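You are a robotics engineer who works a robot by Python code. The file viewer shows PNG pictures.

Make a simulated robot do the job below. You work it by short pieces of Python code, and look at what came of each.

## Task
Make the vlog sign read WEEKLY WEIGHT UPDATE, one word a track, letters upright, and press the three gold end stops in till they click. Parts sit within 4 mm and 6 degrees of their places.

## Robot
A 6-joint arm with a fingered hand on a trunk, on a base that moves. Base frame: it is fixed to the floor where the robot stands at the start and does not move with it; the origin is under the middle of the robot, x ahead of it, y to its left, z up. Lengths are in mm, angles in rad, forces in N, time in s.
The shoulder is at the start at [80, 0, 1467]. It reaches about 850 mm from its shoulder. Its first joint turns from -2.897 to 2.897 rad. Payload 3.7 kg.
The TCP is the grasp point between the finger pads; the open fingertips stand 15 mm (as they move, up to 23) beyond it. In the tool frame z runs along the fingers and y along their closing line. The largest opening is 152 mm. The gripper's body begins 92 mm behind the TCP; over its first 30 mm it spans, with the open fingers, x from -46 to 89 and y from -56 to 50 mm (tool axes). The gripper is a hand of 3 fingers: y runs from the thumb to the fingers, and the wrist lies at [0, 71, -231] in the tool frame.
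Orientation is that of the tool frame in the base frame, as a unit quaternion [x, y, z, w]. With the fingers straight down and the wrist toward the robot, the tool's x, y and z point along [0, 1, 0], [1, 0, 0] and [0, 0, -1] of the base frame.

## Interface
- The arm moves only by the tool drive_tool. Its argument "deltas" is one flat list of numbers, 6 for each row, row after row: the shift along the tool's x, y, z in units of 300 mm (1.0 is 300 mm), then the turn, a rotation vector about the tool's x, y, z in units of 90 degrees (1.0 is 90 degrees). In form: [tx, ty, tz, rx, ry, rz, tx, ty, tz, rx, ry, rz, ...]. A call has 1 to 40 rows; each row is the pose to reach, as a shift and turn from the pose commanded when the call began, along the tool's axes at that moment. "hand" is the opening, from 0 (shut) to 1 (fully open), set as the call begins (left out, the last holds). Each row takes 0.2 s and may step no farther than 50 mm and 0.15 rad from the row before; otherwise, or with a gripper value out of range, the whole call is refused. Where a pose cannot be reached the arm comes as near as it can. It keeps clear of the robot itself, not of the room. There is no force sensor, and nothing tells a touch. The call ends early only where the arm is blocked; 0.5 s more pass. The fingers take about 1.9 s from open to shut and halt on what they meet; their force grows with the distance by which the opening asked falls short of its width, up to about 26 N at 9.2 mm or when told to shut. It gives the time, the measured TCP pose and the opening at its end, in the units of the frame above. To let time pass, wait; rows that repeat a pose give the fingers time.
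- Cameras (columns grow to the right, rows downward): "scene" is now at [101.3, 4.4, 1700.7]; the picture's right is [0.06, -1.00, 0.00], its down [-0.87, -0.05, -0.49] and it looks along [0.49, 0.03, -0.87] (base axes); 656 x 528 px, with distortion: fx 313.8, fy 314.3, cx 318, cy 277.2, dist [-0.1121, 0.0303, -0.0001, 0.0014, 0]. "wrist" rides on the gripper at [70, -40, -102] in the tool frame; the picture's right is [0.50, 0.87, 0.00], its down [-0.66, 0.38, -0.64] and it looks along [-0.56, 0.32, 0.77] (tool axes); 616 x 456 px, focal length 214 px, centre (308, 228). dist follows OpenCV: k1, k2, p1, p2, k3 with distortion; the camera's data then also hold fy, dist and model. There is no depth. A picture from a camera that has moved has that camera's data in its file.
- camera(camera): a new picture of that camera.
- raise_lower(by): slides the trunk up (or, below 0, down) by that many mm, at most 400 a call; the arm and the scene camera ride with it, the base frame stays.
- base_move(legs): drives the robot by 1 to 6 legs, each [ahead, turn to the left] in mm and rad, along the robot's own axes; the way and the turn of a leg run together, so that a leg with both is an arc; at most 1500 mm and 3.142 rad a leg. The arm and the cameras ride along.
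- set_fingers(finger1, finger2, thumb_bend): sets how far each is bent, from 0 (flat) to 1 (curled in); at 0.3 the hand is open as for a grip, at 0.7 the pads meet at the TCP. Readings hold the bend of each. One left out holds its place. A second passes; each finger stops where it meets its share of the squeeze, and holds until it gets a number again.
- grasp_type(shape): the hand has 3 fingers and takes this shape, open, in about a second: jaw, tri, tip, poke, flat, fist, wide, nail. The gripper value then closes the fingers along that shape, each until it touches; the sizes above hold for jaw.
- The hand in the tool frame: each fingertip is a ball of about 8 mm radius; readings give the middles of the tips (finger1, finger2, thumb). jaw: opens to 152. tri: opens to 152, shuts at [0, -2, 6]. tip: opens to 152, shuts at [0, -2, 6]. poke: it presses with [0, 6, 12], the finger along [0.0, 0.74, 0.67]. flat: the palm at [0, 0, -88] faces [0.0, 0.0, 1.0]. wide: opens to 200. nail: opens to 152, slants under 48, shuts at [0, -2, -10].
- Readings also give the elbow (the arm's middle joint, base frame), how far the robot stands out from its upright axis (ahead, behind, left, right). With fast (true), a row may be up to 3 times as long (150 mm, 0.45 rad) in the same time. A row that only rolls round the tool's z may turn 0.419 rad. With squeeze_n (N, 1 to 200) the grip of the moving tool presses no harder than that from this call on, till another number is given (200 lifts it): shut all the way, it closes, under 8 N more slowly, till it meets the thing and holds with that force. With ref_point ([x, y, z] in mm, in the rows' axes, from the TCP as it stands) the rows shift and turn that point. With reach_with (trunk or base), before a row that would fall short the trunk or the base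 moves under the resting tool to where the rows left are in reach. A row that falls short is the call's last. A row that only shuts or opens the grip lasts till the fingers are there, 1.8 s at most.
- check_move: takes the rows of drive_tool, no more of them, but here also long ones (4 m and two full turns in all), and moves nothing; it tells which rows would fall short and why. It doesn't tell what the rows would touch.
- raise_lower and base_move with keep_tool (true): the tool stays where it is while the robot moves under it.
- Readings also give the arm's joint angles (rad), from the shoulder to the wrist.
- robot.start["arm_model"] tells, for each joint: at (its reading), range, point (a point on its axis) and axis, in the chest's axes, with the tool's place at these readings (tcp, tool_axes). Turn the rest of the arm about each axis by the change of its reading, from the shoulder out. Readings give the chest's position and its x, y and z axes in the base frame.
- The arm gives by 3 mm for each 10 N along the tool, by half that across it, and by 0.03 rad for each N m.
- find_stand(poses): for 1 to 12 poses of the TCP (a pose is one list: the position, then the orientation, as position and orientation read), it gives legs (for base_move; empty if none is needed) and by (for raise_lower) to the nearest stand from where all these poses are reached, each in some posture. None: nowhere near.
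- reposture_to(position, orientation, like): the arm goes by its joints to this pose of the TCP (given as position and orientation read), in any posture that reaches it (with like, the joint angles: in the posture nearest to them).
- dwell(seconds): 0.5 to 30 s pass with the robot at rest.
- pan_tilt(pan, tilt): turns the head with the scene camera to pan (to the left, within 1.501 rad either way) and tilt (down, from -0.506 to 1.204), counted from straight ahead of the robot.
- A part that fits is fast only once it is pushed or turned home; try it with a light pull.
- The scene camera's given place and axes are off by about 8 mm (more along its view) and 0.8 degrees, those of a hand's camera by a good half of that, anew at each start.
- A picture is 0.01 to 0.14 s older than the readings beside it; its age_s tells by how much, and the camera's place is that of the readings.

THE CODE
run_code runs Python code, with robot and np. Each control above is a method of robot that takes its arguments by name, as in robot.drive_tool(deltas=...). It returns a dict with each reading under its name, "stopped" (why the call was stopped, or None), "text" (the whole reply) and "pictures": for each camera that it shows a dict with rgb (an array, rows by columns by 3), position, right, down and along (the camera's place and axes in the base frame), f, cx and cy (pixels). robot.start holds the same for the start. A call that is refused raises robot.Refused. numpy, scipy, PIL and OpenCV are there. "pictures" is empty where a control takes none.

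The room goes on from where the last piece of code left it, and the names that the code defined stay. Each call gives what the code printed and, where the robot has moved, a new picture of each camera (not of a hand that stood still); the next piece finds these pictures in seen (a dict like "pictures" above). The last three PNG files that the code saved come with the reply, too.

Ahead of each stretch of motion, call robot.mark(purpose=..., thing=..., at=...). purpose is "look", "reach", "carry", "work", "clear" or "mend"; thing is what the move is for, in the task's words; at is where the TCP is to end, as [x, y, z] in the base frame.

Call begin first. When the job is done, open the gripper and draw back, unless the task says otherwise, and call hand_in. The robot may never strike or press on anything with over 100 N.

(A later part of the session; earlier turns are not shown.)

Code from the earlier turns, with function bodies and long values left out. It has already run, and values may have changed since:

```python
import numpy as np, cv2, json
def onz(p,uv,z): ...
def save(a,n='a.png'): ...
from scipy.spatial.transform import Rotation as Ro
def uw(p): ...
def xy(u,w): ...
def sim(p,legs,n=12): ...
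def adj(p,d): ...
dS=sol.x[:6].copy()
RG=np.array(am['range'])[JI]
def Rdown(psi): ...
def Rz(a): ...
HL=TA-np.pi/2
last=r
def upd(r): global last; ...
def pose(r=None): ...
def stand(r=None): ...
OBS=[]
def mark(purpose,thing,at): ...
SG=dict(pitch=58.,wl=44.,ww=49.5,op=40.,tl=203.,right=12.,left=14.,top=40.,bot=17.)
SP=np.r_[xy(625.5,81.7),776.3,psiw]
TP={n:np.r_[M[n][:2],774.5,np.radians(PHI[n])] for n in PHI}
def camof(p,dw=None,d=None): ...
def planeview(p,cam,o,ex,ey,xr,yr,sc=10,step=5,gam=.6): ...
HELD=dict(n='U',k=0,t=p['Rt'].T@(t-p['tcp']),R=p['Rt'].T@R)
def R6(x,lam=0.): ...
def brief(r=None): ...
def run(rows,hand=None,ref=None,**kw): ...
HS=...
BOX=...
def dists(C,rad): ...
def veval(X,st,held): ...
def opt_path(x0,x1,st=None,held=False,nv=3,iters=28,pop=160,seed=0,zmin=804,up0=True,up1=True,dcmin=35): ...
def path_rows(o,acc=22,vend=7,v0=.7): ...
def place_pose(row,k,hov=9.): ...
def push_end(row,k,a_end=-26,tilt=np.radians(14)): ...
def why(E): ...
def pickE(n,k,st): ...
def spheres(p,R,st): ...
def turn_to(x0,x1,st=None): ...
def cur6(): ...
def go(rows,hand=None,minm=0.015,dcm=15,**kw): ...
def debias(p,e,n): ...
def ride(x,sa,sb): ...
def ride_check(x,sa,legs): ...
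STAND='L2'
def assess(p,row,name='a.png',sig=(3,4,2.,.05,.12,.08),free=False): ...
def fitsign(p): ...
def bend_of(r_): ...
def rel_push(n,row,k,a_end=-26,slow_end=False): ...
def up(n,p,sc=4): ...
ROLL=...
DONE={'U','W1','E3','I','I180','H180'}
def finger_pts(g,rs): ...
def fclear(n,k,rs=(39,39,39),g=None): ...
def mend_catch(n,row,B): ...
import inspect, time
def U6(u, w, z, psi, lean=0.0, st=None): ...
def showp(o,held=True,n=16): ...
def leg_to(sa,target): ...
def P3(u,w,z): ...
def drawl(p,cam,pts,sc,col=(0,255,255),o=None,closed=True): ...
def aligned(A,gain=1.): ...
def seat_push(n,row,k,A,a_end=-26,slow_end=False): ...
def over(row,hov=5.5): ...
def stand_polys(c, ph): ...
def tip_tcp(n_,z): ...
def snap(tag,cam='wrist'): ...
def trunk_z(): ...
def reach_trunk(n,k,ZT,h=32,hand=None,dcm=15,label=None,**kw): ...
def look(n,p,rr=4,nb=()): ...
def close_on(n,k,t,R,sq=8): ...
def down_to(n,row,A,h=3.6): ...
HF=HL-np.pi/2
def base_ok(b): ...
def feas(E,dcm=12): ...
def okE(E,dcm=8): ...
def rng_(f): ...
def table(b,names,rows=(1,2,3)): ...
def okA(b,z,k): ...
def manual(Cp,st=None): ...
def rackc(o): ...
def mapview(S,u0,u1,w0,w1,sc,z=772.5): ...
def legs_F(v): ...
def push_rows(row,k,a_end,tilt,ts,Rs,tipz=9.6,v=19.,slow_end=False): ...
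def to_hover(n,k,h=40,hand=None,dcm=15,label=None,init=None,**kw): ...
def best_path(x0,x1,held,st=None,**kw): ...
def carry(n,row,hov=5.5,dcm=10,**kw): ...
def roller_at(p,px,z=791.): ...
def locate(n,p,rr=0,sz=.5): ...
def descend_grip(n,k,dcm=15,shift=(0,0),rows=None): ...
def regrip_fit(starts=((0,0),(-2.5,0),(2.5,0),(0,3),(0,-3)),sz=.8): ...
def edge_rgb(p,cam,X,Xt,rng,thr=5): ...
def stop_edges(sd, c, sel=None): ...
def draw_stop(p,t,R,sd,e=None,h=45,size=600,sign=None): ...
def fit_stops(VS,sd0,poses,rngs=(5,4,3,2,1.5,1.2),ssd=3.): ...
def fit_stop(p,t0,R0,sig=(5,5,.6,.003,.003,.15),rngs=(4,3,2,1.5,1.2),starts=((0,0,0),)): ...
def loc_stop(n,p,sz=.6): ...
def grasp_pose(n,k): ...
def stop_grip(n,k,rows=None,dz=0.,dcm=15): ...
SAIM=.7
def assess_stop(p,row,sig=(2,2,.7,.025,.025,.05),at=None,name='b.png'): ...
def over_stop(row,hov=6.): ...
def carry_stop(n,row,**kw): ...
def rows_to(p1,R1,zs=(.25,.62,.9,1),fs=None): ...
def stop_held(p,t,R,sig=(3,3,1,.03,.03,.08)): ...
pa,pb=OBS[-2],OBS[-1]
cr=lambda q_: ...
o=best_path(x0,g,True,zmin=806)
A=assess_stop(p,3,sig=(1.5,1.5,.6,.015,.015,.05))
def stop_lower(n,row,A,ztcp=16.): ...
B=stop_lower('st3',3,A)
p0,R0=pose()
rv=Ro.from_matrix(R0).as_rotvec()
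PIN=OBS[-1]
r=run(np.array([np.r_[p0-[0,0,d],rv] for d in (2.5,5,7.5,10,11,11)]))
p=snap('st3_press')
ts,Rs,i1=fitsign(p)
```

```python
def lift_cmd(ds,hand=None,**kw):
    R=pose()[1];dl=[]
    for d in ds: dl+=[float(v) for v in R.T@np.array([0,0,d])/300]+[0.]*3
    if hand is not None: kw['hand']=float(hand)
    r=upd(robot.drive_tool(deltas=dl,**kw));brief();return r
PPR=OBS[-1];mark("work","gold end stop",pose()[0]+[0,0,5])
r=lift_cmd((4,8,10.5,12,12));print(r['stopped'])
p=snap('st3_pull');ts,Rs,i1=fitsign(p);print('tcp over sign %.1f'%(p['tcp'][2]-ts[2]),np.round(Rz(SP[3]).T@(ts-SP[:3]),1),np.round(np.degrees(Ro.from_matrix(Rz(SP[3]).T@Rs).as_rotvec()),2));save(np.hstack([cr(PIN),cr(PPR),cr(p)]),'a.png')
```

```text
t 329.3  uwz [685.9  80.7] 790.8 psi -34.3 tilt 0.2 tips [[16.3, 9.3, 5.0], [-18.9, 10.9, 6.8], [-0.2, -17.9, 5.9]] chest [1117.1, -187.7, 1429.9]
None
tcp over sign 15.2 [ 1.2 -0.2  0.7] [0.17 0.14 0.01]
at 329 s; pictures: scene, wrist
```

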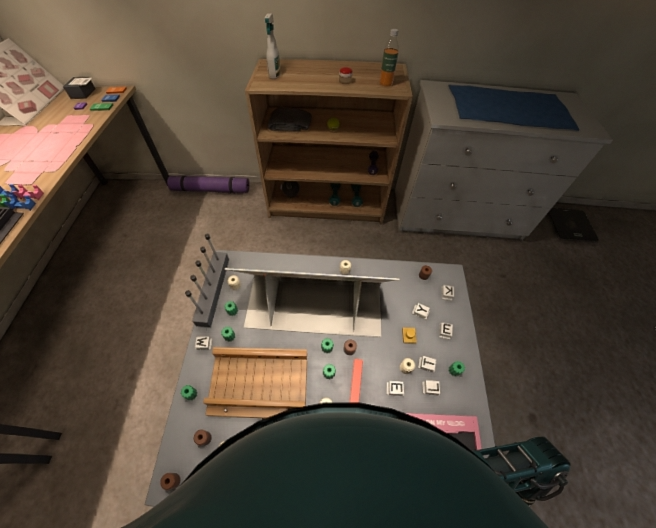

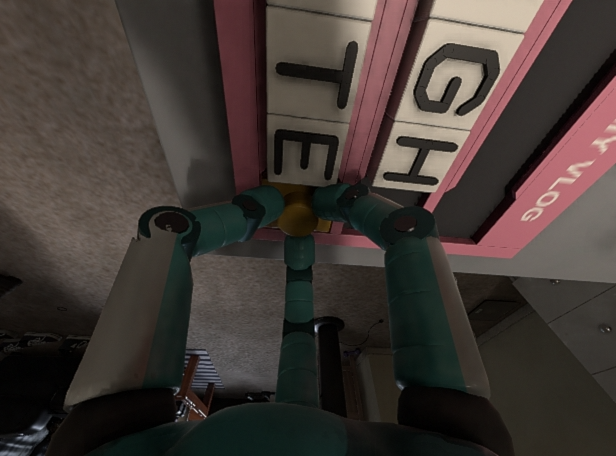

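```python
def signview(p,row,z=0.,sc=9):
    ts,Rs,i1=fitsign(p);wc=ts+Rs@[0,(2-row)*SG['pitch'],z]
    return planeview(p,camof(p),wc,Rs[:,0],Rs[:,1],(-32,36),(-36,36),sc=sc,step=10)
save(np.vstack([np.hstack([signview(q_,3,z) for q_ in (PIN,PPR,p)]) for z in (0.,15.)]),'a.png')
```

```text
at 329 s; pictures: a.png
```

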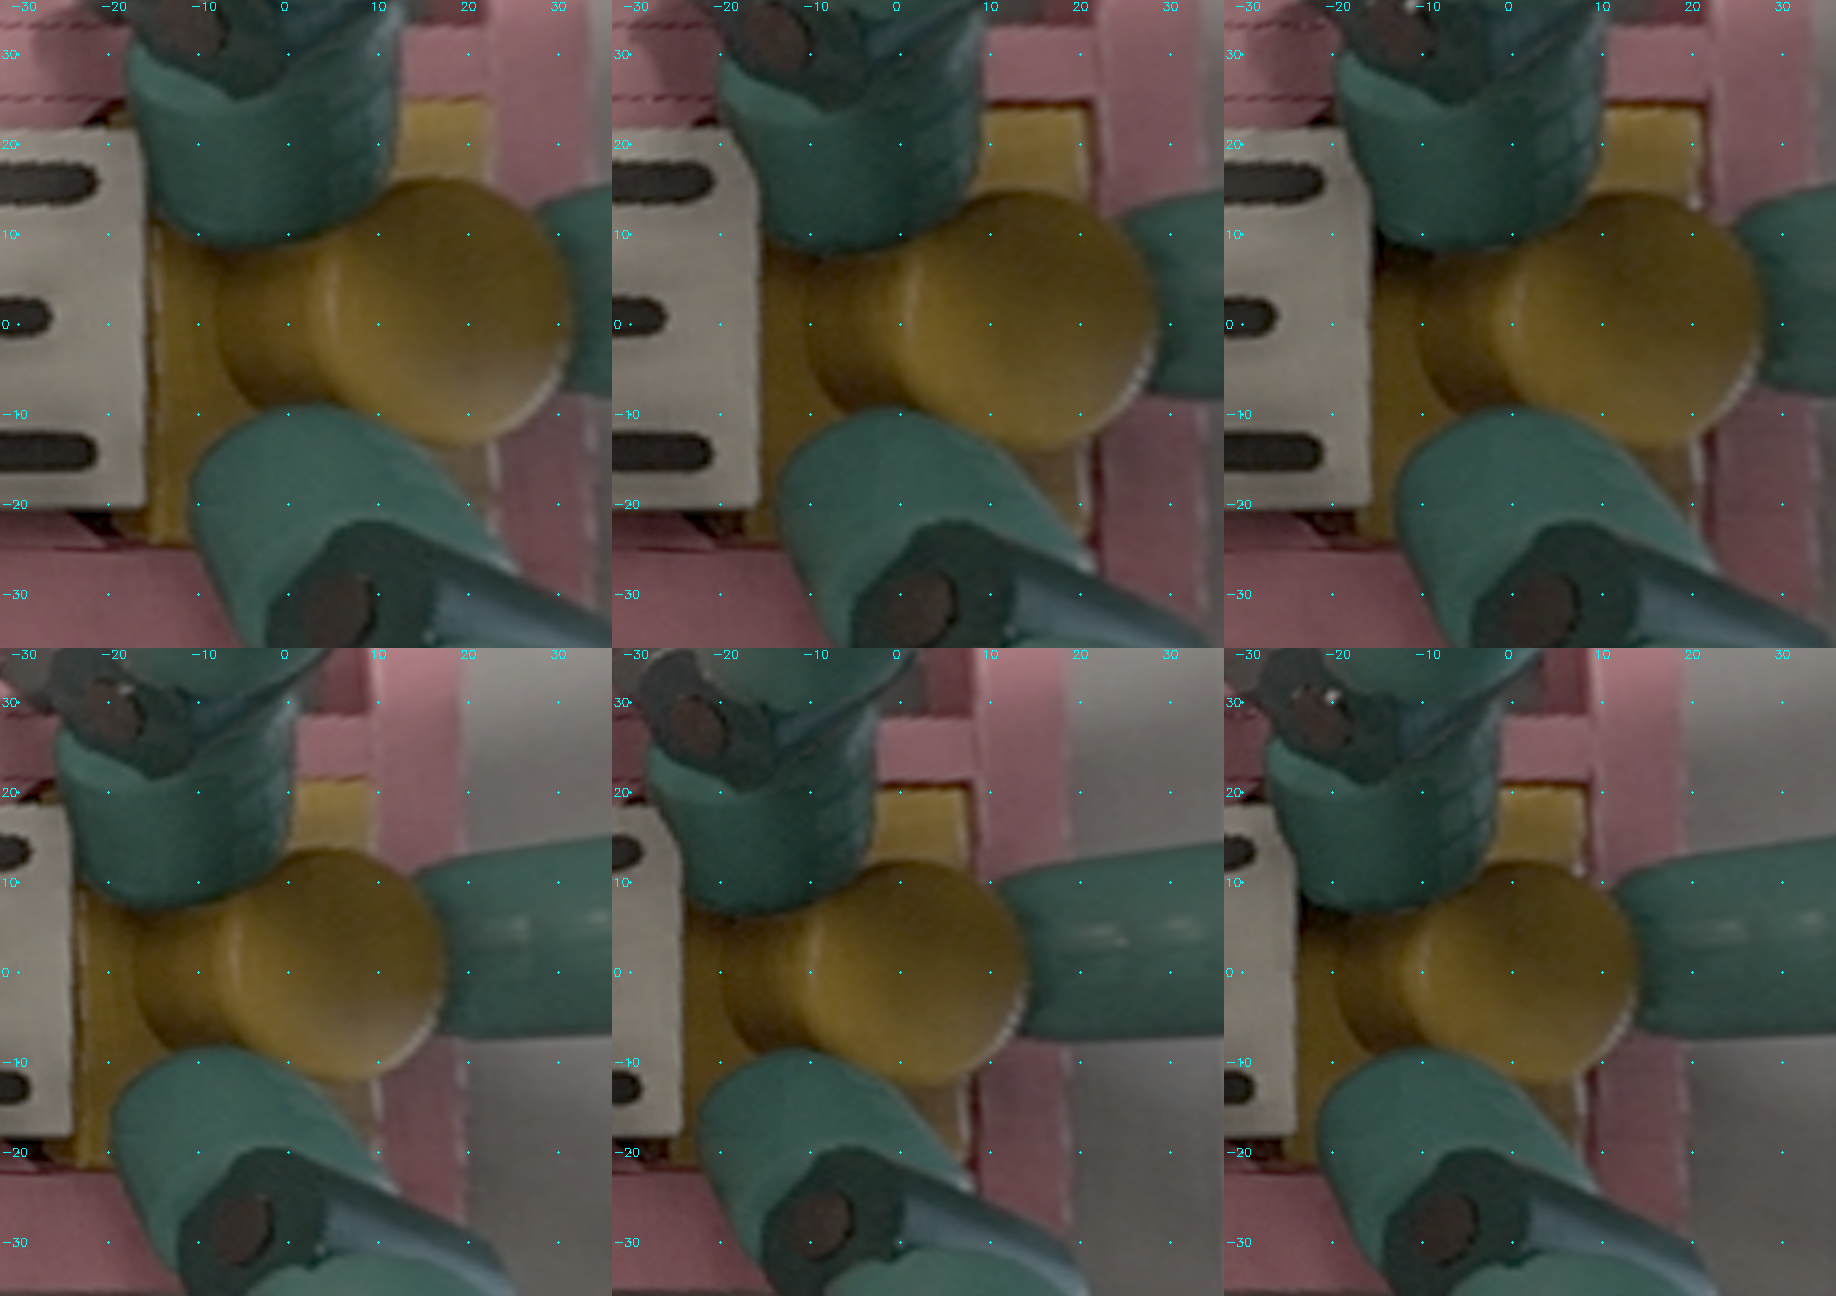

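```python
mark("clear","gold end stop",pose()[0]+[0,0,30])
upd(robot.drive_tool(deltas=[0.]*6,hand=.205));brief();DONE.add('st3')
p=snap('st3_rel');save(signview(p,3),'a.png')
S=snap('sc','scene');save(mapview(S,200,480,690,900,4.5),'b.png')
s_=stand()
for z in (1280,1295,1305,1315,1325):
    g=np.r_[grasp_pose('W2',120),0,0];out=[]
    for h in (0,32):
        C,rad,D,q=spheres(g[:3]+[0,0,h],R6(g),s_[:3]+[z]);out.append((round(D),round(np.minimum(q-RG[:,0],RG[:,1]-q)[[0,1,3,4,5]].min(),2),round(dists(C[:12],rad[:12])),round(dists(C[12:17],rad[12:17])),round(dists(C[17:],rad[17:]))))
    print(z,out)
print(fclear('W2',120))
```

```text
t 330.6  uwz [686.3  80.4] 792.4 psi -34.3 tilt 0.2 tips [[19.4, 10.6, 6.4], [-21.3, 12.0, 6.7], [-0.9, -23.1, 6.1]] chest [1116.8, -187.8, 1430.0]
1280 [(590, np.float64(0.29), 20, 38, 103), (576, np.float64(0.17), 20, 38, 123)]
1295 [(598, np.float64(0.36), 20, 38, 103), (583, np.float64(0.22), 20, 38, 123)]
1305 [(603, np.float64(0.42), 20, 38, 103), (587, np.float64(0.26), 20, 38, 123)]
1315 [(608, np.float64(0.54), 20, 38, 103), (592, np.float64(0.3), 20, 38, 123)]
1325 [(613, np.float64(0.55), 20, 38, 103), (597, np.float64(0.35), 20, 38, 123)]
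[(np.float64(30.5), 'frame'), (np.float64(30.9), 'rack'), (np.float64(6.2), 'roller324,757')]
at 331 s; pictures: scene, wrist, a.png, b.png
```

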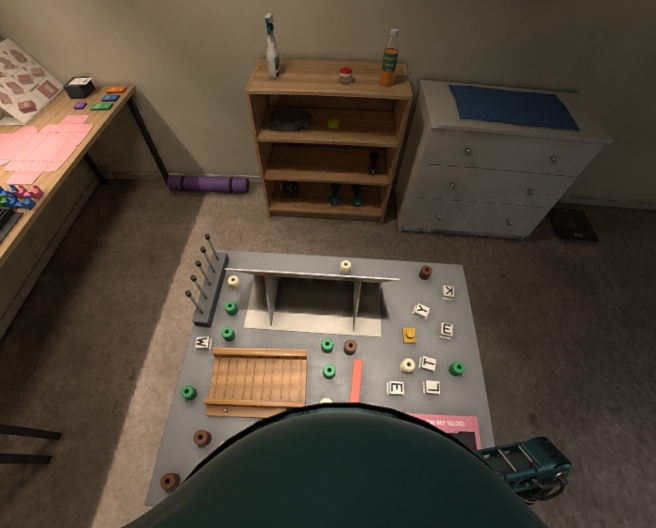

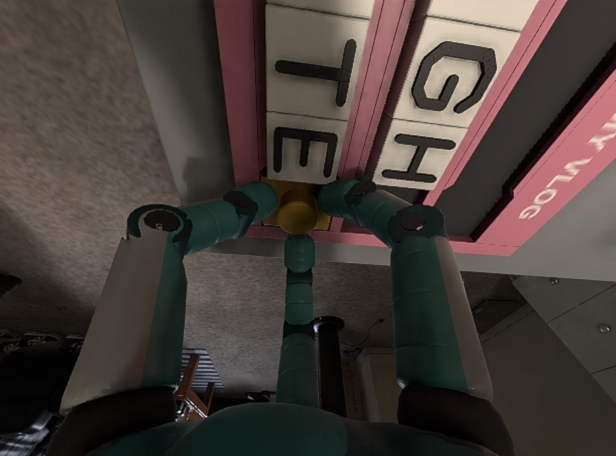

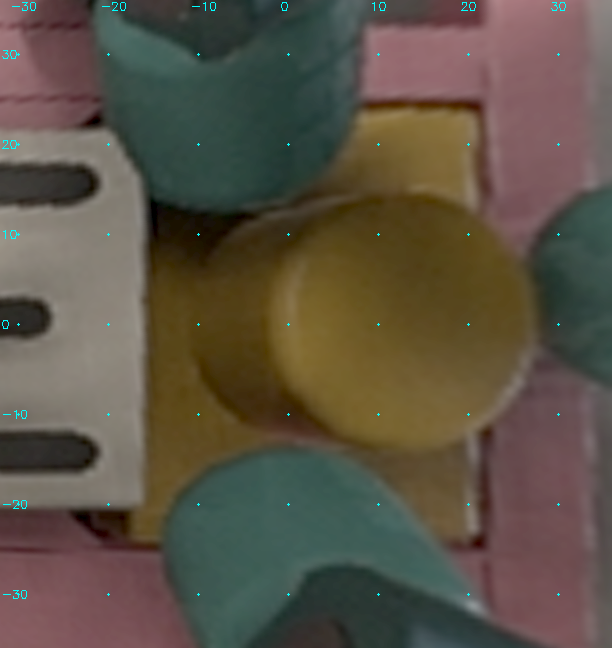

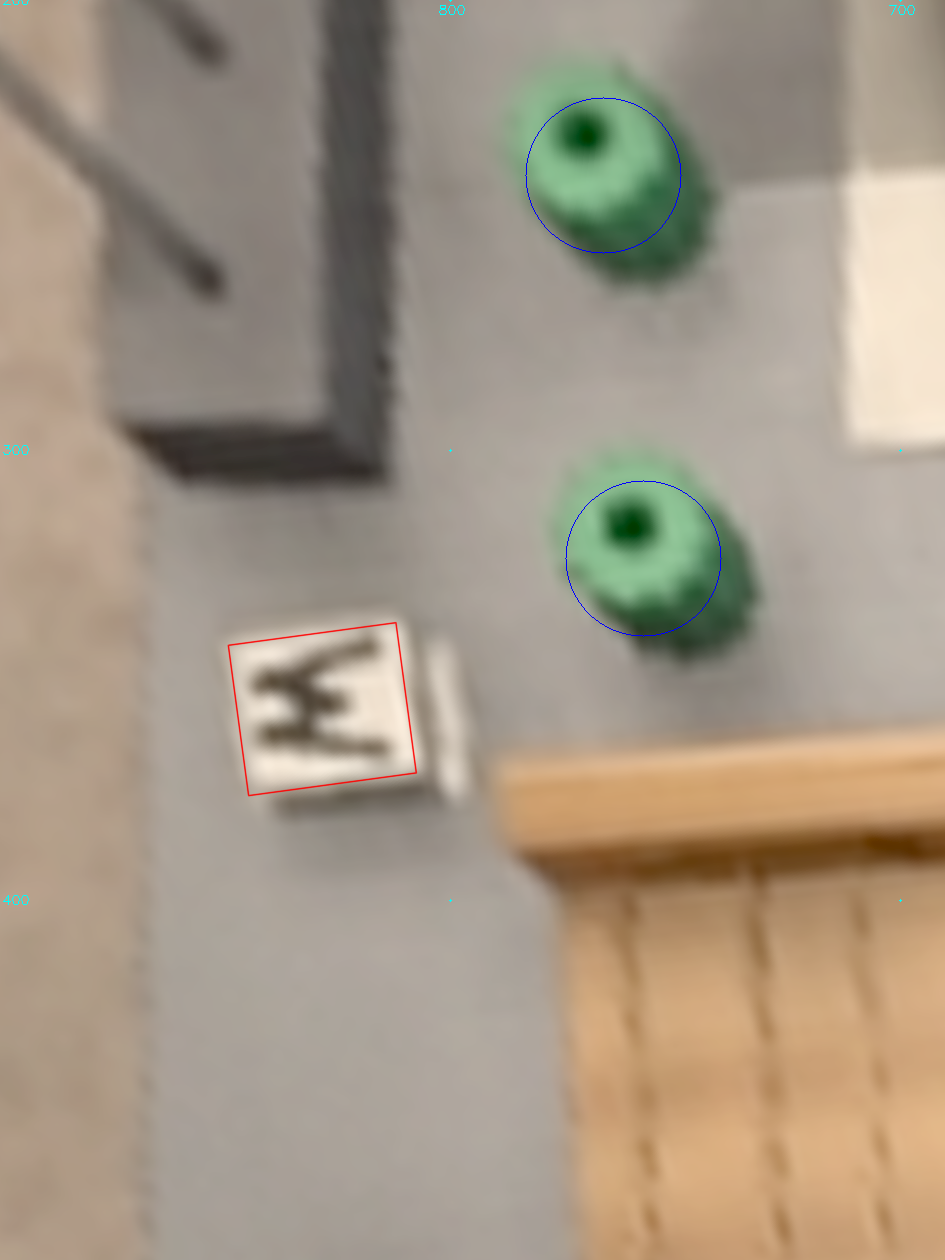

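```python
import itertools
TP['st1'][3]=np.radians(79.6);TP['st2'][3]=np.radians(79.)
def opts_at(st):
    PK={};PL={};XS=[];keys=[]
    for n in ('E1','E2','K','L','Y','T1','st1','st2'):
        for fl in ((0,np.pi) if n[:2]=='st' else (0,)):
            for k in (0,120,-120):
                g=np.r_[grasp_pose(n,k),0,0];g[3]+=fl;XS.append([g,g+[0,0,32,0,0,0],g]);keys.append((n,k,fl))
    for r in (1,2):
        for k in (0,120,-120):
            pl=np.r_[place_pose(r,k),0,0];XS.append([pl,pl-[0,0,14,0,0,0],push_end(r,k)]);keys.append((r,k))
    XS=np.array(XS);E=veval(XS,st,False);ok=(E['D'].max(1)<597)&(E['mq'].min(1)>.06)&(E['dc'].min(1)>12)&(E['col'].min(1)>36)&(E['r'].min(1)>80)
    return {k_:(XS[i,0,:3],E['q'][i,0]) for i,k_ in enumerate(keys) if ok[i]}
def mcost(a,b):
    qa,qb=a[1],b[1];turn=abs(-(qb[0]-qa[0])-((qb[5]-qa[5])+.5*(qb[3]-qa[3])))
    return max(np.linalg.norm(a[0]-b[0])/46*1.15+2,turn/.135)+3
def best_seq(O,seqs):
    best=(1e9,None)
    for seq in seqs:
        if (1,120) not in O: cur_={None:(15,[])}
        else: cur_={(1,120):(0,[])}
        miss=0
        for n,r in seq:
            nx={}
            for key in [k_ for k_ in O if k_[0]==n and (r,k_[1]) in O]:
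                c,h=min(((c+(mcost(O[s_],O[key]) if s_ else 15),h) for s_,(c,h) in cur_.items()),key=lambda x:x[0]);c+=mcost(O[key],O[(r,key[1])])
                if (r,key[1]) not in nx or c<nx[(r,key[1])][0]: nx[(r,key[1])]=(c,h+[key])
            if not nx: cur_={s_:(c+100,h+[(n,'X')]) for s_,(c,h) in cur_.items()}
            else: cur_=nx
        c,h=min(cur_.values(),key=lambda x:x[0]);c+=100*((1,120) not in O)
        if c<best[0]: best=(c,h)
    return best
SEQS=[]
for e in (('E1','E2'),('E2','E1')):
    for i in (0,1,2,3):
        s_=[(e[0],1),(e[1],1),('K',1),('L',1),('Y',1)];s_.insert(i,('T1',2))
        for ss in ((('st1',1),('st2',2)),(('st2',2),('st1',1))): SEQS.append(s_+list(ss))
t0=time.time();RES=[]
for u0 in (250,310,370,430,490,550):
  for w0 in (-340,-280,-220,-160,-100,-40,5):
    for dh in (-.4,0,.4):
      b=np.r_[xy(u0,w0),HL+dh];dl,dt=base_ok(b)
      if dl<335 or dt<45: continue
      for z in (1476,1440,1400,1360,1320):
        c,h=best_seq(opts_at([*b,z]),SEQS);RES.append((c,u0,w0,dh,z,h))
RES.sort(key=lambda r:r[0]);print(time.time()-t0)
for r in RES[:12]: print(round(r[0]),r[1:5],[(k_[0],k_[1])+(('f',) if len(k_)>2 and k_[2] else ()) for k_ in r[5]])
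```

```text
4.002766132354736
322 (370, -160, 0, 1476) [('T1', 0), ('E1', 0), ('E2', -120), ('K', 0), ('L', 0), ('Y', 0), ('st1', -120), ('st2', 'X')]
323 (430, -160, -0.4, 1476) [('T1', 0), ('E1', 0), ('E2', -120), ('K', 0), ('L', 0), ('Y', 0), ('st2', 'X'), ('st1', -120)]
323 (370, -220, -0.4, 1440) [('E2', 120), ('T1', 0), ('E1', 0), ('K', -120), ('L', -120), ('Y', 0), ('st1', -120), ('st2', 'X')]
323 (310, -220, 0.4, 1440) [('E2', 120), ('T1', 0), ('E1', 0), ('K', -120), ('L', -120), ('Y', 0), ('st1', -120), ('st2', 'X')]
324 (430, -160, 0, 1476) [('E2', 0), ('E1', 0), ('T1', -120), ('K', 0), ('L', 0), ('Y', 0), ('st1', 120), ('st2', 'X')]
329 (370, -100, 0.4, 1476) [('T1', 0), ('E1', 0), ('E2', 0), ('K', 0), ('L', 0), ('Y', 0), ('st2', 'X'), ('st1', 120)]
329 (430, -100, -0.4, 1476) [('T1', 0), ('E1', 0), ('E2', 0), ('K', 0), ('L', 0), ('Y', 0), ('st2', 'X'), ('st1', 120)]
334 (370, -220, 0, 1476) [('E1', -120), ('T1', -120), ('E2', -120), ('K', 0), ('L', 0), ('Y', 0), ('st1', -120), ('st2', 'X')]
370 (430, -220, -0.4, 1476) [('E1', -120), ('E2', -120), ('K', 0), ('T1', 0), ('L', 0), ('Y', 120), ('st1', 120), ('st2', 'X')]
370 (370, -220, 0.4, 1476) [('E1', -120), ('E2', -120), ('K', 0), ('T1', 0), ('L', 0), ('Y', 120), ('st2', 'X'), ('st1', 120)]
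386 (370, -100, 0, 1476) [('T1', 0), ('E1', 0), ('E2', -120), ('K', -120), ('L', 0), ('Y', 0), ('st2', 'X'), ('st1', -120, 'f')]
388 (370, -160, -0.4, 1476) [('T1', 0), ('E1', 0), ('E2', 'X'), ('K', 120), ('L', 0), ('Y', 0), ('st1', 120), ('st2', 'X')]
at 331 s; pictures: none, as the robot has not moved
```

```python
RES2=[]
for c,u0,w0,dh,z,h in RES[:9]:
    b=np.r_[xy(u0,w0),HL+dh];O=opts_at([*b,z])
    for adv in (0,60,120,180):
        b2=sim(b,[[adv,0]],2)[-1];dl,dt=base_ok(b2)
        if dl<330 or dt<42: continue
        for z2 in (z,z-50,z-100,z-150):
            O2=opts_at([*b2,z2]);ks=[(k_,r,round(mcost(O2[k_],O2[(r,k_[1])]))) for k_ in O2 if k_[0]=='st2' for r in (1,2) if (r,k_[1]) in O2]
            if ks: print((u0,w0,dh,z),'adv',adv,'z2',z2,[(a[1],round(a[2],1),r,c_) for a,r,c_ in ks]);break
for n in ('T1','E1','L'): print(n,[(float(a),b) for a,b in fclear(n,0)])
```

```text
(370, -160, 0, 1476) adv 120 z2 1376 [(-120, 0, 1, 50), (-120, 0, 2, 50), (0, 3.1, 2, 30)]
(430, -160, -0.4, 1476) adv 120 z2 1376 [(-120, 0, 1, 50), (-120, 0, 2, 50)]
(370, -100, 0.4, 1476) adv 60 z2 1426 [(0, 3.1, 2, 29)]
(430, -100, -0.4, 1476) adv 60 z2 1376 [(-120, 0, 1, 50), (-120, 0, 2, 50), (0, 3.1, 2, 30)]
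(370, -220, 0, 1476) adv 180 z2 1376 [(-120, 0, 1, 50), (-120, 0, 2, 50), (0, 3.1, 2, 30)]
(430, -220, -0.4, 1476) adv 180 z2 1326 [(-120, 0, 1, 51), (-120, 0, 2, 51)]
T1 [(14.5, 'roller378,86'), (-8.0, 'roller377,228'), (29.8, 'st1')]
E1 [(46.7, 'bar'), (20.3, 'roller377,228'), (4.0, 'sign')]
L [(47.2, 'sign'), (33.1, 'E1'), (-9.2, 'T1')]
at 331 s; pictures: none, as the robot has not moved
```

```python
import inspect
print(last['text'])
print({k:np.round(np.r_[uw(np.array(v[:2])),v[2],np.degrees(v[3])],1) for k,v in TP.items() if k not in DONE}, DONE)
print(ROLL, HL, HF, stand(), STAND)
```

```text
time: 330.6
position: [1099.4, 189.6, 792.4]
orientation: [-0.467, 0.884, -0.001, 0.001]
grip_width: 30.5
shape: jaw
bend: [0.62, 0.61, 0.62]
fingertips: [[19.4, 10.6, 6.4], [-21.3, 12.0, 6.7], [-0.9, -23.1, 6.1]]
joint angles: [1.368, 0.368, 0.0, 0.949, -0.572, -1.73, -0.948]
elbow: [1039.7, -14.1, 1122.7]
joints allow a turn about the tool's z of: [4.189, -1.92]
trunk travel left (down, up): [-789.0, 51.0]
robot x, y, heading: [1113.9, -188.7, 2.935]
stands out: [268.0, 268.0, 304.0, 445.0]
chest position: [1116.8, -187.8, 1430.0]
chest axes: [[-0.9789, 0.2043, 0.0], [-0.2043, -0.9789, 0.0001], [0.0, 0.0001, 1.0]]
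head pan, tilt: [0.098, 1.0]
{'K': array([ 121.5,   74. ,  772.5, -107.3]), 'Y': array([196.7, 169. , 772.5, 146.4]), 'E2': array([256.5,  98. , 772.5,  69.7]), 'L': array([432.2, 158.6, 772.5, 167.4]), 'T1': array([365.3, 164.4, 772.5, 156.2]), 'E1': array([439.5, 259.4, 772.5, -11.2]), 'W2': array([357.5, 828.5, 772.5,  -3. ]), 'st1': array([278.2, 211.8, 753.3,  79.6]), 'st2': array([728.6, 388.3, 753.3,  79. ]), 'R': array([608.2, 452.3, 772.5,  71. ]), 'V': array([696.3, 485.3, 772.5, 155.1]), 'F': array([714.5, 579.4, 772.5,  84. ])} {'U', 'I', 'I180', 'H180', 'H', 'T2', 'A', 'st3', 'D', 'G', 'P', 'E3', 'W1', 'E4'}
[[378.3         86.8       ]
 [377.         228.        ]
 [ 53.         147.        ]
 [ 55.         416.        ]
 [334.         392.        ]
 [410.         447.        ]
 [334.         458.        ]
 [502.         450.        ]
 [631.         694.        ]
 [610.01929817 759.39350085]
 [718.         817.        ]
 [504.         826.        ]
 [324.         757.        ]
 [239.         766.        ]] -1.7575465567582897 -3.3283428835531863 [1116.8, -187.8, np.float64(2.9358423810981114), 1430.0] L2
at 331 s; pictures: none, as the robot has not moved
```

```python
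p=snap('resume');S=snap('resume_s','scene')
save(np.hstack([cv2.resize(S['rgb'],(984,792)),cv2.resize(p['rgb'],(int(616*792/456),792))])[:, :1990],'a.png')
save(mapview(S,0,780,0,882,1.6),'b.png')
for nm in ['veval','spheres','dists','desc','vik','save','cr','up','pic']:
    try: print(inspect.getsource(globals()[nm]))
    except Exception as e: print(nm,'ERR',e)
```

```text
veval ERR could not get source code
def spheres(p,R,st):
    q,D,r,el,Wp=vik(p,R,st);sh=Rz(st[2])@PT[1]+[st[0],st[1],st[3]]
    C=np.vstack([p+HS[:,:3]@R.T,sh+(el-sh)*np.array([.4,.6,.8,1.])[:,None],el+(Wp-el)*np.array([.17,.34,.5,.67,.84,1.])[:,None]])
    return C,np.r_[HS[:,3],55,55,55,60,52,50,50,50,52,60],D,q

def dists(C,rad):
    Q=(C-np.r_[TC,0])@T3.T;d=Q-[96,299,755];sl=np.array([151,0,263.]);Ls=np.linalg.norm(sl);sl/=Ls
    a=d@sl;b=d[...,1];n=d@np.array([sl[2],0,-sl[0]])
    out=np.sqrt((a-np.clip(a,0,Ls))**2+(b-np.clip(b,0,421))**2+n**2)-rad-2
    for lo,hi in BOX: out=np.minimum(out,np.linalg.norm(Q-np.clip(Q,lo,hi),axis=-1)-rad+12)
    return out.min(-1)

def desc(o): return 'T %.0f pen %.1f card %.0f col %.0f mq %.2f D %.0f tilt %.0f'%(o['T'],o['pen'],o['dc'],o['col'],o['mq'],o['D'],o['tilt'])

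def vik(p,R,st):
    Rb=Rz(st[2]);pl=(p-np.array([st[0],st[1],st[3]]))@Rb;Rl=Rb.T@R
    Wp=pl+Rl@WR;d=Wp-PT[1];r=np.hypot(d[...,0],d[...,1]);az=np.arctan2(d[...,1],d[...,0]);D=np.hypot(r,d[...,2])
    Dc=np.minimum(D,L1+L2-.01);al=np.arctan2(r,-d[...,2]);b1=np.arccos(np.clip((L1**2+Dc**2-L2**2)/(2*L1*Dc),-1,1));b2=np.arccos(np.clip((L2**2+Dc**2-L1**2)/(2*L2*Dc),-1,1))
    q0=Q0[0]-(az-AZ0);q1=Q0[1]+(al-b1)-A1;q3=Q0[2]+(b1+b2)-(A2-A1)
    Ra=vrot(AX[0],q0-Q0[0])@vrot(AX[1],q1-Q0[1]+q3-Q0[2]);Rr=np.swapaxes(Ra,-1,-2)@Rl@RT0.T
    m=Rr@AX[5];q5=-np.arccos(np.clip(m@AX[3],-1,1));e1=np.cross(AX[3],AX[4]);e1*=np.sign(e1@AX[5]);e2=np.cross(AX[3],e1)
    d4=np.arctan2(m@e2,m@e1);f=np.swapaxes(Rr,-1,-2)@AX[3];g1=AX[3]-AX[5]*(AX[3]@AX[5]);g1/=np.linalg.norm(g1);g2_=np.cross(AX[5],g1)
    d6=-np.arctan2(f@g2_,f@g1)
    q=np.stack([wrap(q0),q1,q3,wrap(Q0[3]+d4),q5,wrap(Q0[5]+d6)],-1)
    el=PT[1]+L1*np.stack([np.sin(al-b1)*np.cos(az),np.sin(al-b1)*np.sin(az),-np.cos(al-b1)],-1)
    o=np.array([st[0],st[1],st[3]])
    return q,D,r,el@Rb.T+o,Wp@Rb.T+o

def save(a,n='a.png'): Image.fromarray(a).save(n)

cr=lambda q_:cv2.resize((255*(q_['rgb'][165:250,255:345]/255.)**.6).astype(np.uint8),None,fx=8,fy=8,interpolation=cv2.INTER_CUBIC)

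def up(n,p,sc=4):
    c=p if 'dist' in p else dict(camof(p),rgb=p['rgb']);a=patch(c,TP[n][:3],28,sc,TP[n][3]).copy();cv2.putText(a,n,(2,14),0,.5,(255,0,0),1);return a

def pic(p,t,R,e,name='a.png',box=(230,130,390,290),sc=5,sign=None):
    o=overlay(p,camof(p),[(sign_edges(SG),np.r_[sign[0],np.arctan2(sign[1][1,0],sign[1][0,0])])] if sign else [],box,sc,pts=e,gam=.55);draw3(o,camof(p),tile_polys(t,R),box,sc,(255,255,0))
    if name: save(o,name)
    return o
at 331 s; pictures: a.png, b.png
```

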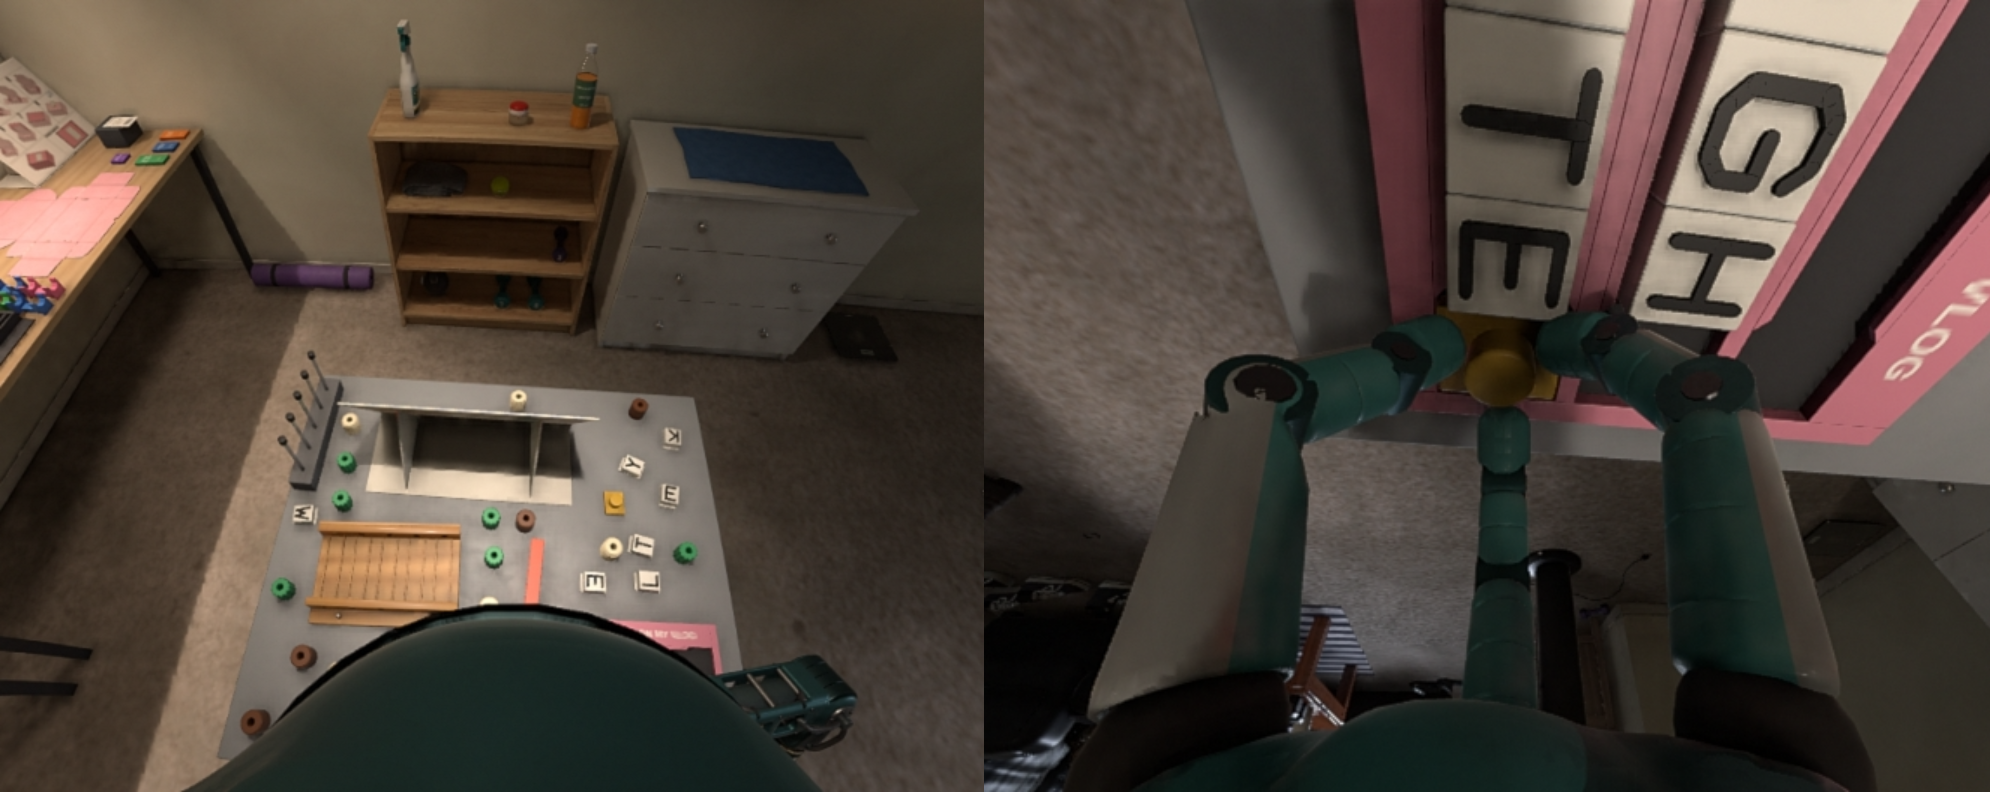

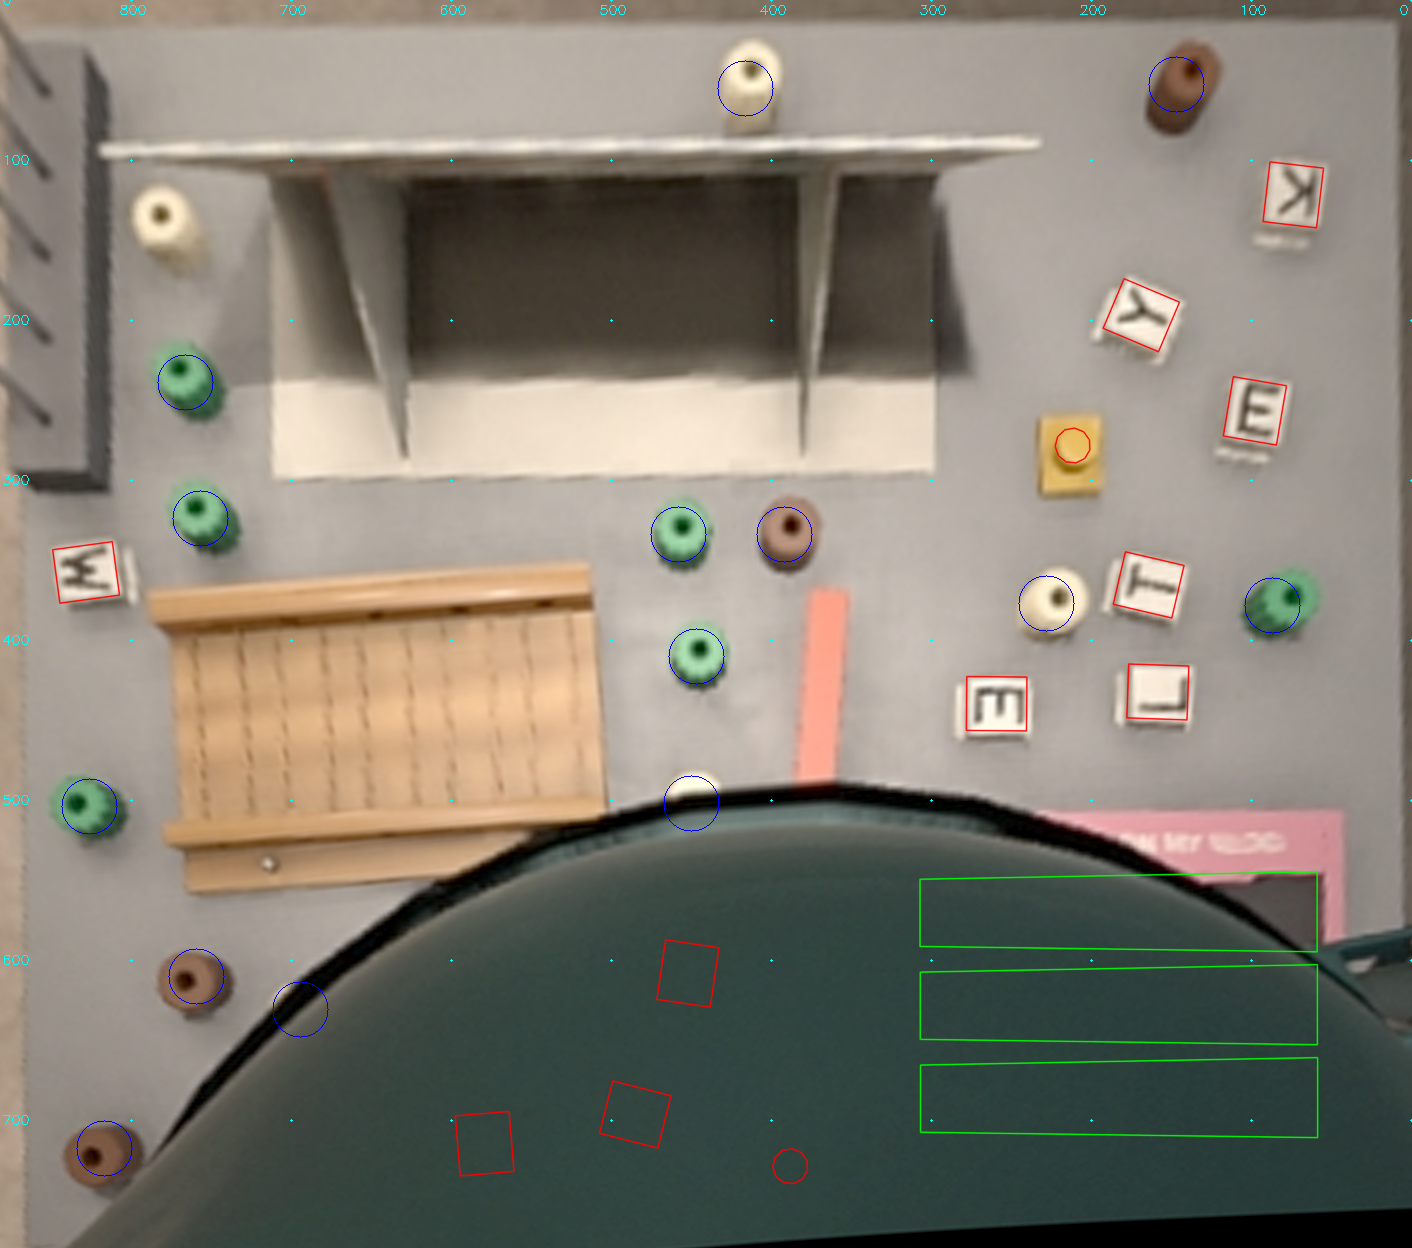

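```python
n='W2';ZT=1295;h=32
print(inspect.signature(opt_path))
for k in (0,120,-120):
    for ZT_ in (1295,1330,1380):
        s_=stand();s_[3]+=ZT_-trunk_z();E=pickE(n,k,s_);print(k,ZT_,why(E),E['D'].round(),E['q'][0].round(2),E['dc'].round(),E['col'].round())
print(fclear('W2',120))
k=120
dz=trunk_z()-ZT;g=grasp_pose(n,k);x0=cur6();g1=turn_to(x0,g+[0,0,h+dz,0]);o=best_path(x0,g1,False,up1=False);showp(o,False)
x=np.r_[g1,0,0];s_=stand();print([round(dists(*spheres(x[:3]-[0,0,d],R6(x),s_[:3]+[s_[3]-d])[:2])) for d in np.linspace(0,dz,5)])
```

```text
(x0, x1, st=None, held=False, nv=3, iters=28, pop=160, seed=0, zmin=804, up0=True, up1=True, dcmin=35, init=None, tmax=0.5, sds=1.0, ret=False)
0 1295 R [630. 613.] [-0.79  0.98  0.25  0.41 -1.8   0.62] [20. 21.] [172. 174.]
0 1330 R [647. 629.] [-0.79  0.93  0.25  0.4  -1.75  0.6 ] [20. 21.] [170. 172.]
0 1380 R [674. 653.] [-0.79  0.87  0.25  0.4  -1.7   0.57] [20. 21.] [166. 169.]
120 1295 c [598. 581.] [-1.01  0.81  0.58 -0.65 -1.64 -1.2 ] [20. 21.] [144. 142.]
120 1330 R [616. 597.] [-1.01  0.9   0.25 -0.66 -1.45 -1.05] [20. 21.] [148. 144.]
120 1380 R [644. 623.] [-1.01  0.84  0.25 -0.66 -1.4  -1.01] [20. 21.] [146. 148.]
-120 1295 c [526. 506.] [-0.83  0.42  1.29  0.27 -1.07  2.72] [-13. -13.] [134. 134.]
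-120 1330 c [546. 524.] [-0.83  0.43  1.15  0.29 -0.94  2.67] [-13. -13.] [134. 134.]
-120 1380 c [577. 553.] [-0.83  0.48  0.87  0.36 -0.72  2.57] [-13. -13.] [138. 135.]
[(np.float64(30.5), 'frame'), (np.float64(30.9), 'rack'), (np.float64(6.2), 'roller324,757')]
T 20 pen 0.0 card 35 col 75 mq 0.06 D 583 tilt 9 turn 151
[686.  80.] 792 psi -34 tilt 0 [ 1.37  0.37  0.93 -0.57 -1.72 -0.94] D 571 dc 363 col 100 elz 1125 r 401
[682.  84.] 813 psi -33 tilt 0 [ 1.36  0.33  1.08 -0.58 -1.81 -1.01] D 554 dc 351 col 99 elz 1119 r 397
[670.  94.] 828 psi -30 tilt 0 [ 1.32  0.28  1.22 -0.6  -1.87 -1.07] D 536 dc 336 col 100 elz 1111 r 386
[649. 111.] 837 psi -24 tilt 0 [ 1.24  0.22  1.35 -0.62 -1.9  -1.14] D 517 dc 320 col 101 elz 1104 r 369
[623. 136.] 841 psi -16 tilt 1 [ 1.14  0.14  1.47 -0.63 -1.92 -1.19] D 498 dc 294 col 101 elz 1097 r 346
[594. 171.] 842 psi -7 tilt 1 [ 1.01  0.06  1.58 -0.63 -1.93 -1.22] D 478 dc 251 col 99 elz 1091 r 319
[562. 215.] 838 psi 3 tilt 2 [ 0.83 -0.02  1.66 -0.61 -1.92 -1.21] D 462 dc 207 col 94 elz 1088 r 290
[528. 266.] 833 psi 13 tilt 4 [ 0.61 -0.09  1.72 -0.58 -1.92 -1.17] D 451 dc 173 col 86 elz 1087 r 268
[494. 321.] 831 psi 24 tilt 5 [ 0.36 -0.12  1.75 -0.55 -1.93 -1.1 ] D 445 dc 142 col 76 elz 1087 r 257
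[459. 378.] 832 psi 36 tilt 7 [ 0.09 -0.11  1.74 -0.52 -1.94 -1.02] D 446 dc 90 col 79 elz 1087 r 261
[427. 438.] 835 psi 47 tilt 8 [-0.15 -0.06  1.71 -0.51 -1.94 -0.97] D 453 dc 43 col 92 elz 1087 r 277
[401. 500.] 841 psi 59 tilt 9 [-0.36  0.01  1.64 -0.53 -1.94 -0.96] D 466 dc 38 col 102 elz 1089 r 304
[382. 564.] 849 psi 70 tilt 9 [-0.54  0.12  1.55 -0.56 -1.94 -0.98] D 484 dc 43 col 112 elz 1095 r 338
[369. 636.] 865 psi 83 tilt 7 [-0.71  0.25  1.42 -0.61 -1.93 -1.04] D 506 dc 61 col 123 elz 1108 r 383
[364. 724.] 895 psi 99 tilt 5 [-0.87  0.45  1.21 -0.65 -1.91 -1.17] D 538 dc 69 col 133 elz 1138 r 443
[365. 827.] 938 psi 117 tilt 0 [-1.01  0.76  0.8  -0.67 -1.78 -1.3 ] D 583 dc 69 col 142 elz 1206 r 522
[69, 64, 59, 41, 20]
at 331 s; pictures: none, as the robot has not moved
```

```python
mark("reach","letter W",g)
go(path_rows(o),None,dcm=15)
p=snap('W2_high');S=snap('s','scene')
save(np.hstack([cv2.resize(S['rgb'],(984,792)),cv2.resize(p['rgb'],(int(616*792/456),792))])[:, :1990],'b.png')
print(BOX)
```

```text
rows 23 D 583 mq 0.06 dq 0.21 card 35 | t 335.7  uwz [365.6 828.4] 937.3 psi 117.3 tilt 0.5 tips [[19.6, 12.0, 5.9], [-21.0, 12.3, 6.0], [-0.9, -23.1, 6.1]] chest [1116.8, -187.6, 1430.0]
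   miss [-0. -1. -1.] [0.42 0.22 0.29]
[((150, 378, 750), (262, 645, 890)), ((250, 378, 750), (280, 645, 800)), ((358, 500, 750), (528, 790, 799)), ((60, 830, 750), (285, 860, 920)), ((30, 818, 750), (306, 880, 790))]
at 336 s; pictures: scene, wrist, b.png
```

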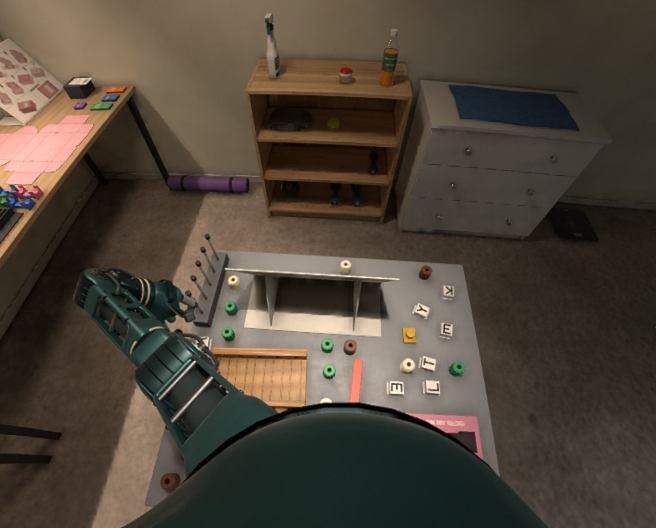

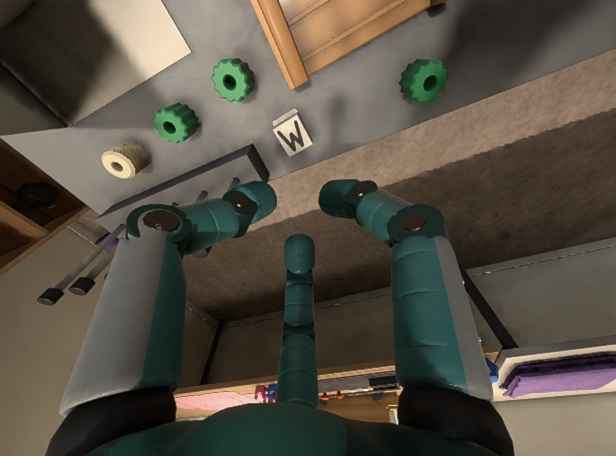

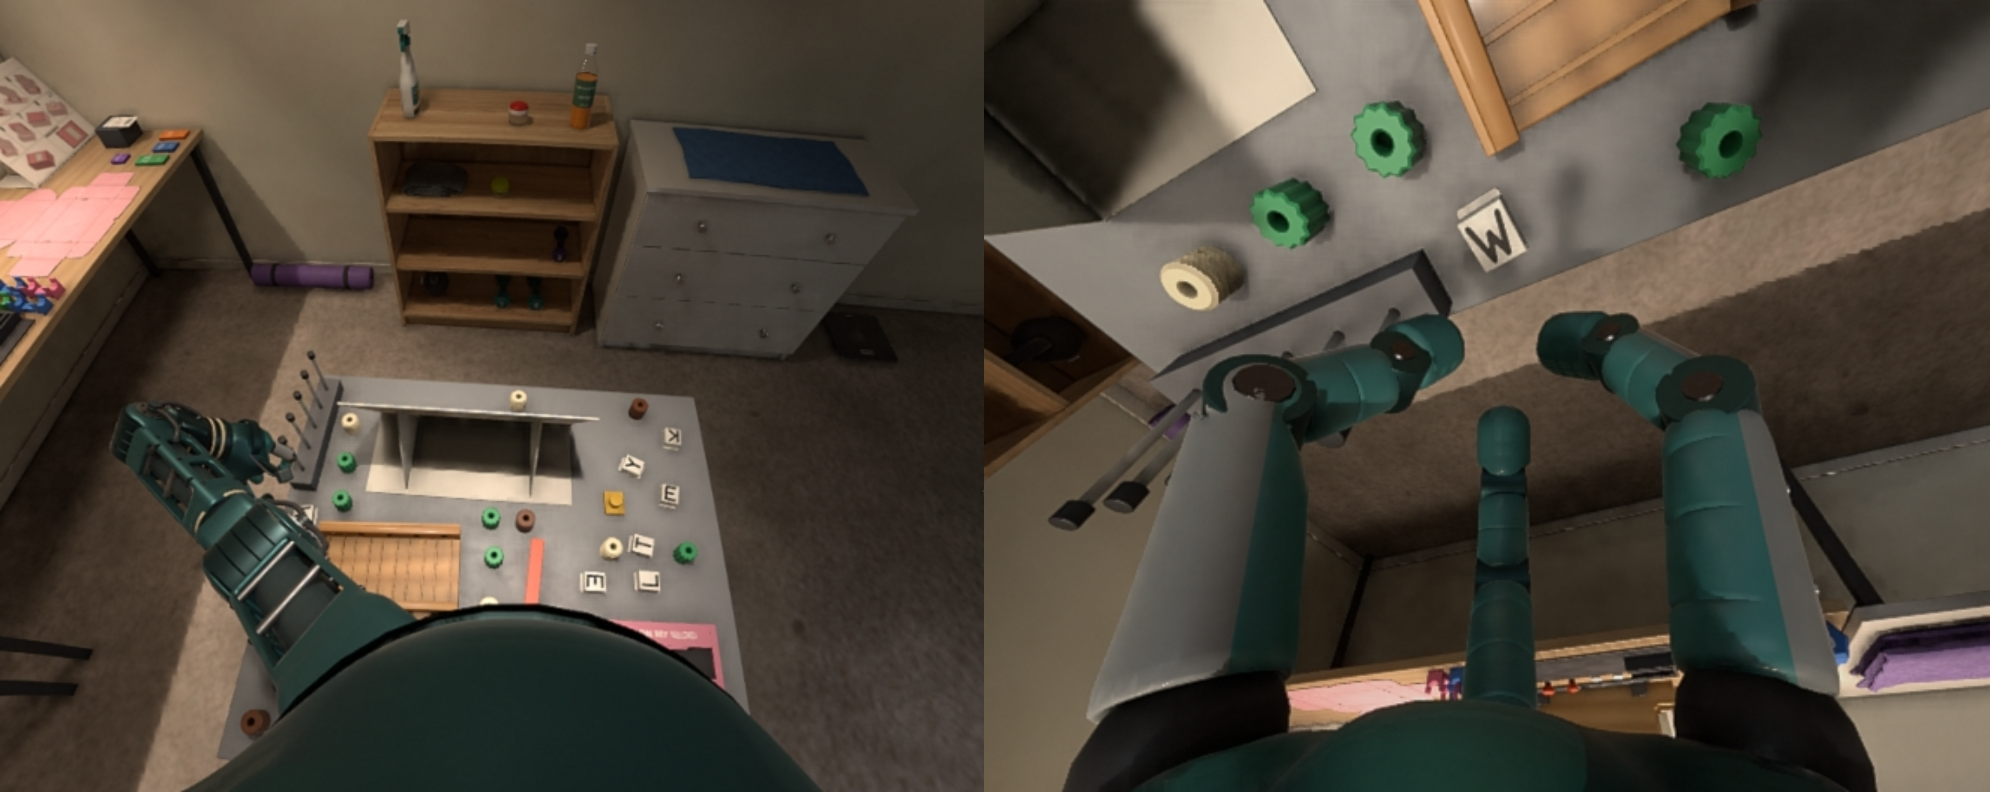

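```python
cam=camof(p)
for z in (775,785,795):
    print(z,[uw(onz(cam,px,z))[0].round() for px in ((236,180),(205,193),(253,145),(269,175))])
print('roller',uw(onz(cam,(231,80),791))[0].round(1),uw(onz(cam,(170,125),791))[0].round(1))
print('frame corner',uw(onz(cam,(292,89),799))[0].round(1),uw(onz(cam,(308,83),799))[0].round(1))
cs=adj(S,dS)
for z in (880,900,920): print(z,[uw(onz(cs,px,z))[0].round() for px in ((188,293),(193,278),(198,265),(202,250),(207,236))])
info=look('W2',p,rr=6)
g=grasp_pose('W2',120)
for X in finger_pts(g,(39,39,39)): print(np.c_[uw(X),X[:,2]].round()[[0,4,7]].tolist())
C,rad,_,_=spheres(g[:3],Rdown(g[3]),stand()[:3]+[1296]);print(np.c_[uw(C),C[:,2],rad].round()[:len(HS)])
```

```text
775 [array([259., 850.]), array([206., 851.]), array([305., 817.]), array([304., 860.])]
785 [array([264., 846.]), array([214., 847.]), array([309., 815.]), array([308., 856.])]
795 [array([270., 843.]), array([221., 843.]), array([312., 813.]), array([311., 852.])]
roller [323.6 752.5] [238.8 761.9]
frame corner [375.7 780.1] [391.6 781.3]
880 [array([253., 861.]), array([203., 861.]), array([156., 859.]), array([100., 863.]), array([ 44., 862.])]
900 [array([264., 851.]), array([214., 851.]), array([169., 849.]), array([114., 852.]), array([ 59., 852.])]
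920 [array([274., 840.]), array([226., 840.]), array([182., 838.]), array([129., 842.]), array([ 75., 841.])]
   W2 uw [353.2 827.5] yaw -3.1 z 771.4 moved [-4.   1.8] -0.1 70 87 0.18
[[400.0, 821.0, 767.0], [410.0, 820.0, 792.0], [421.0, 818.0, 824.0]]
[[346.0, 863.0, 767.0], [343.0, 872.0, 792.0], [338.0, 882.0, 824.0]]
[[337.0, 796.0, 767.0], [331.0, 788.0, 792.0], [324.0, 779.0, 824.0]]
[[401. 821. 768.  10.]
 [411. 820. 792.  11.]
 [422. 818. 825.  15.]
 [419. 819. 861.  20.]
 [346. 863. 768.  10.]
 [342. 873. 792.  11.]
 [338. 883. 825.  15.]
 [339. 880. 861.  20.]
 [337. 795. 768.  10.]
 [331. 787. 792.  11.]
 [324. 778. 825.  15.]
 [326. 781. 861.  20.]
 [361. 826. 888.  54.]
 [393. 750. 875.  25.]
 [385. 776. 908.  25.]
 [373. 842. 933.  50.]
 [389. 862. 968.  52.]]
at 336 s; pictures: a.png
```

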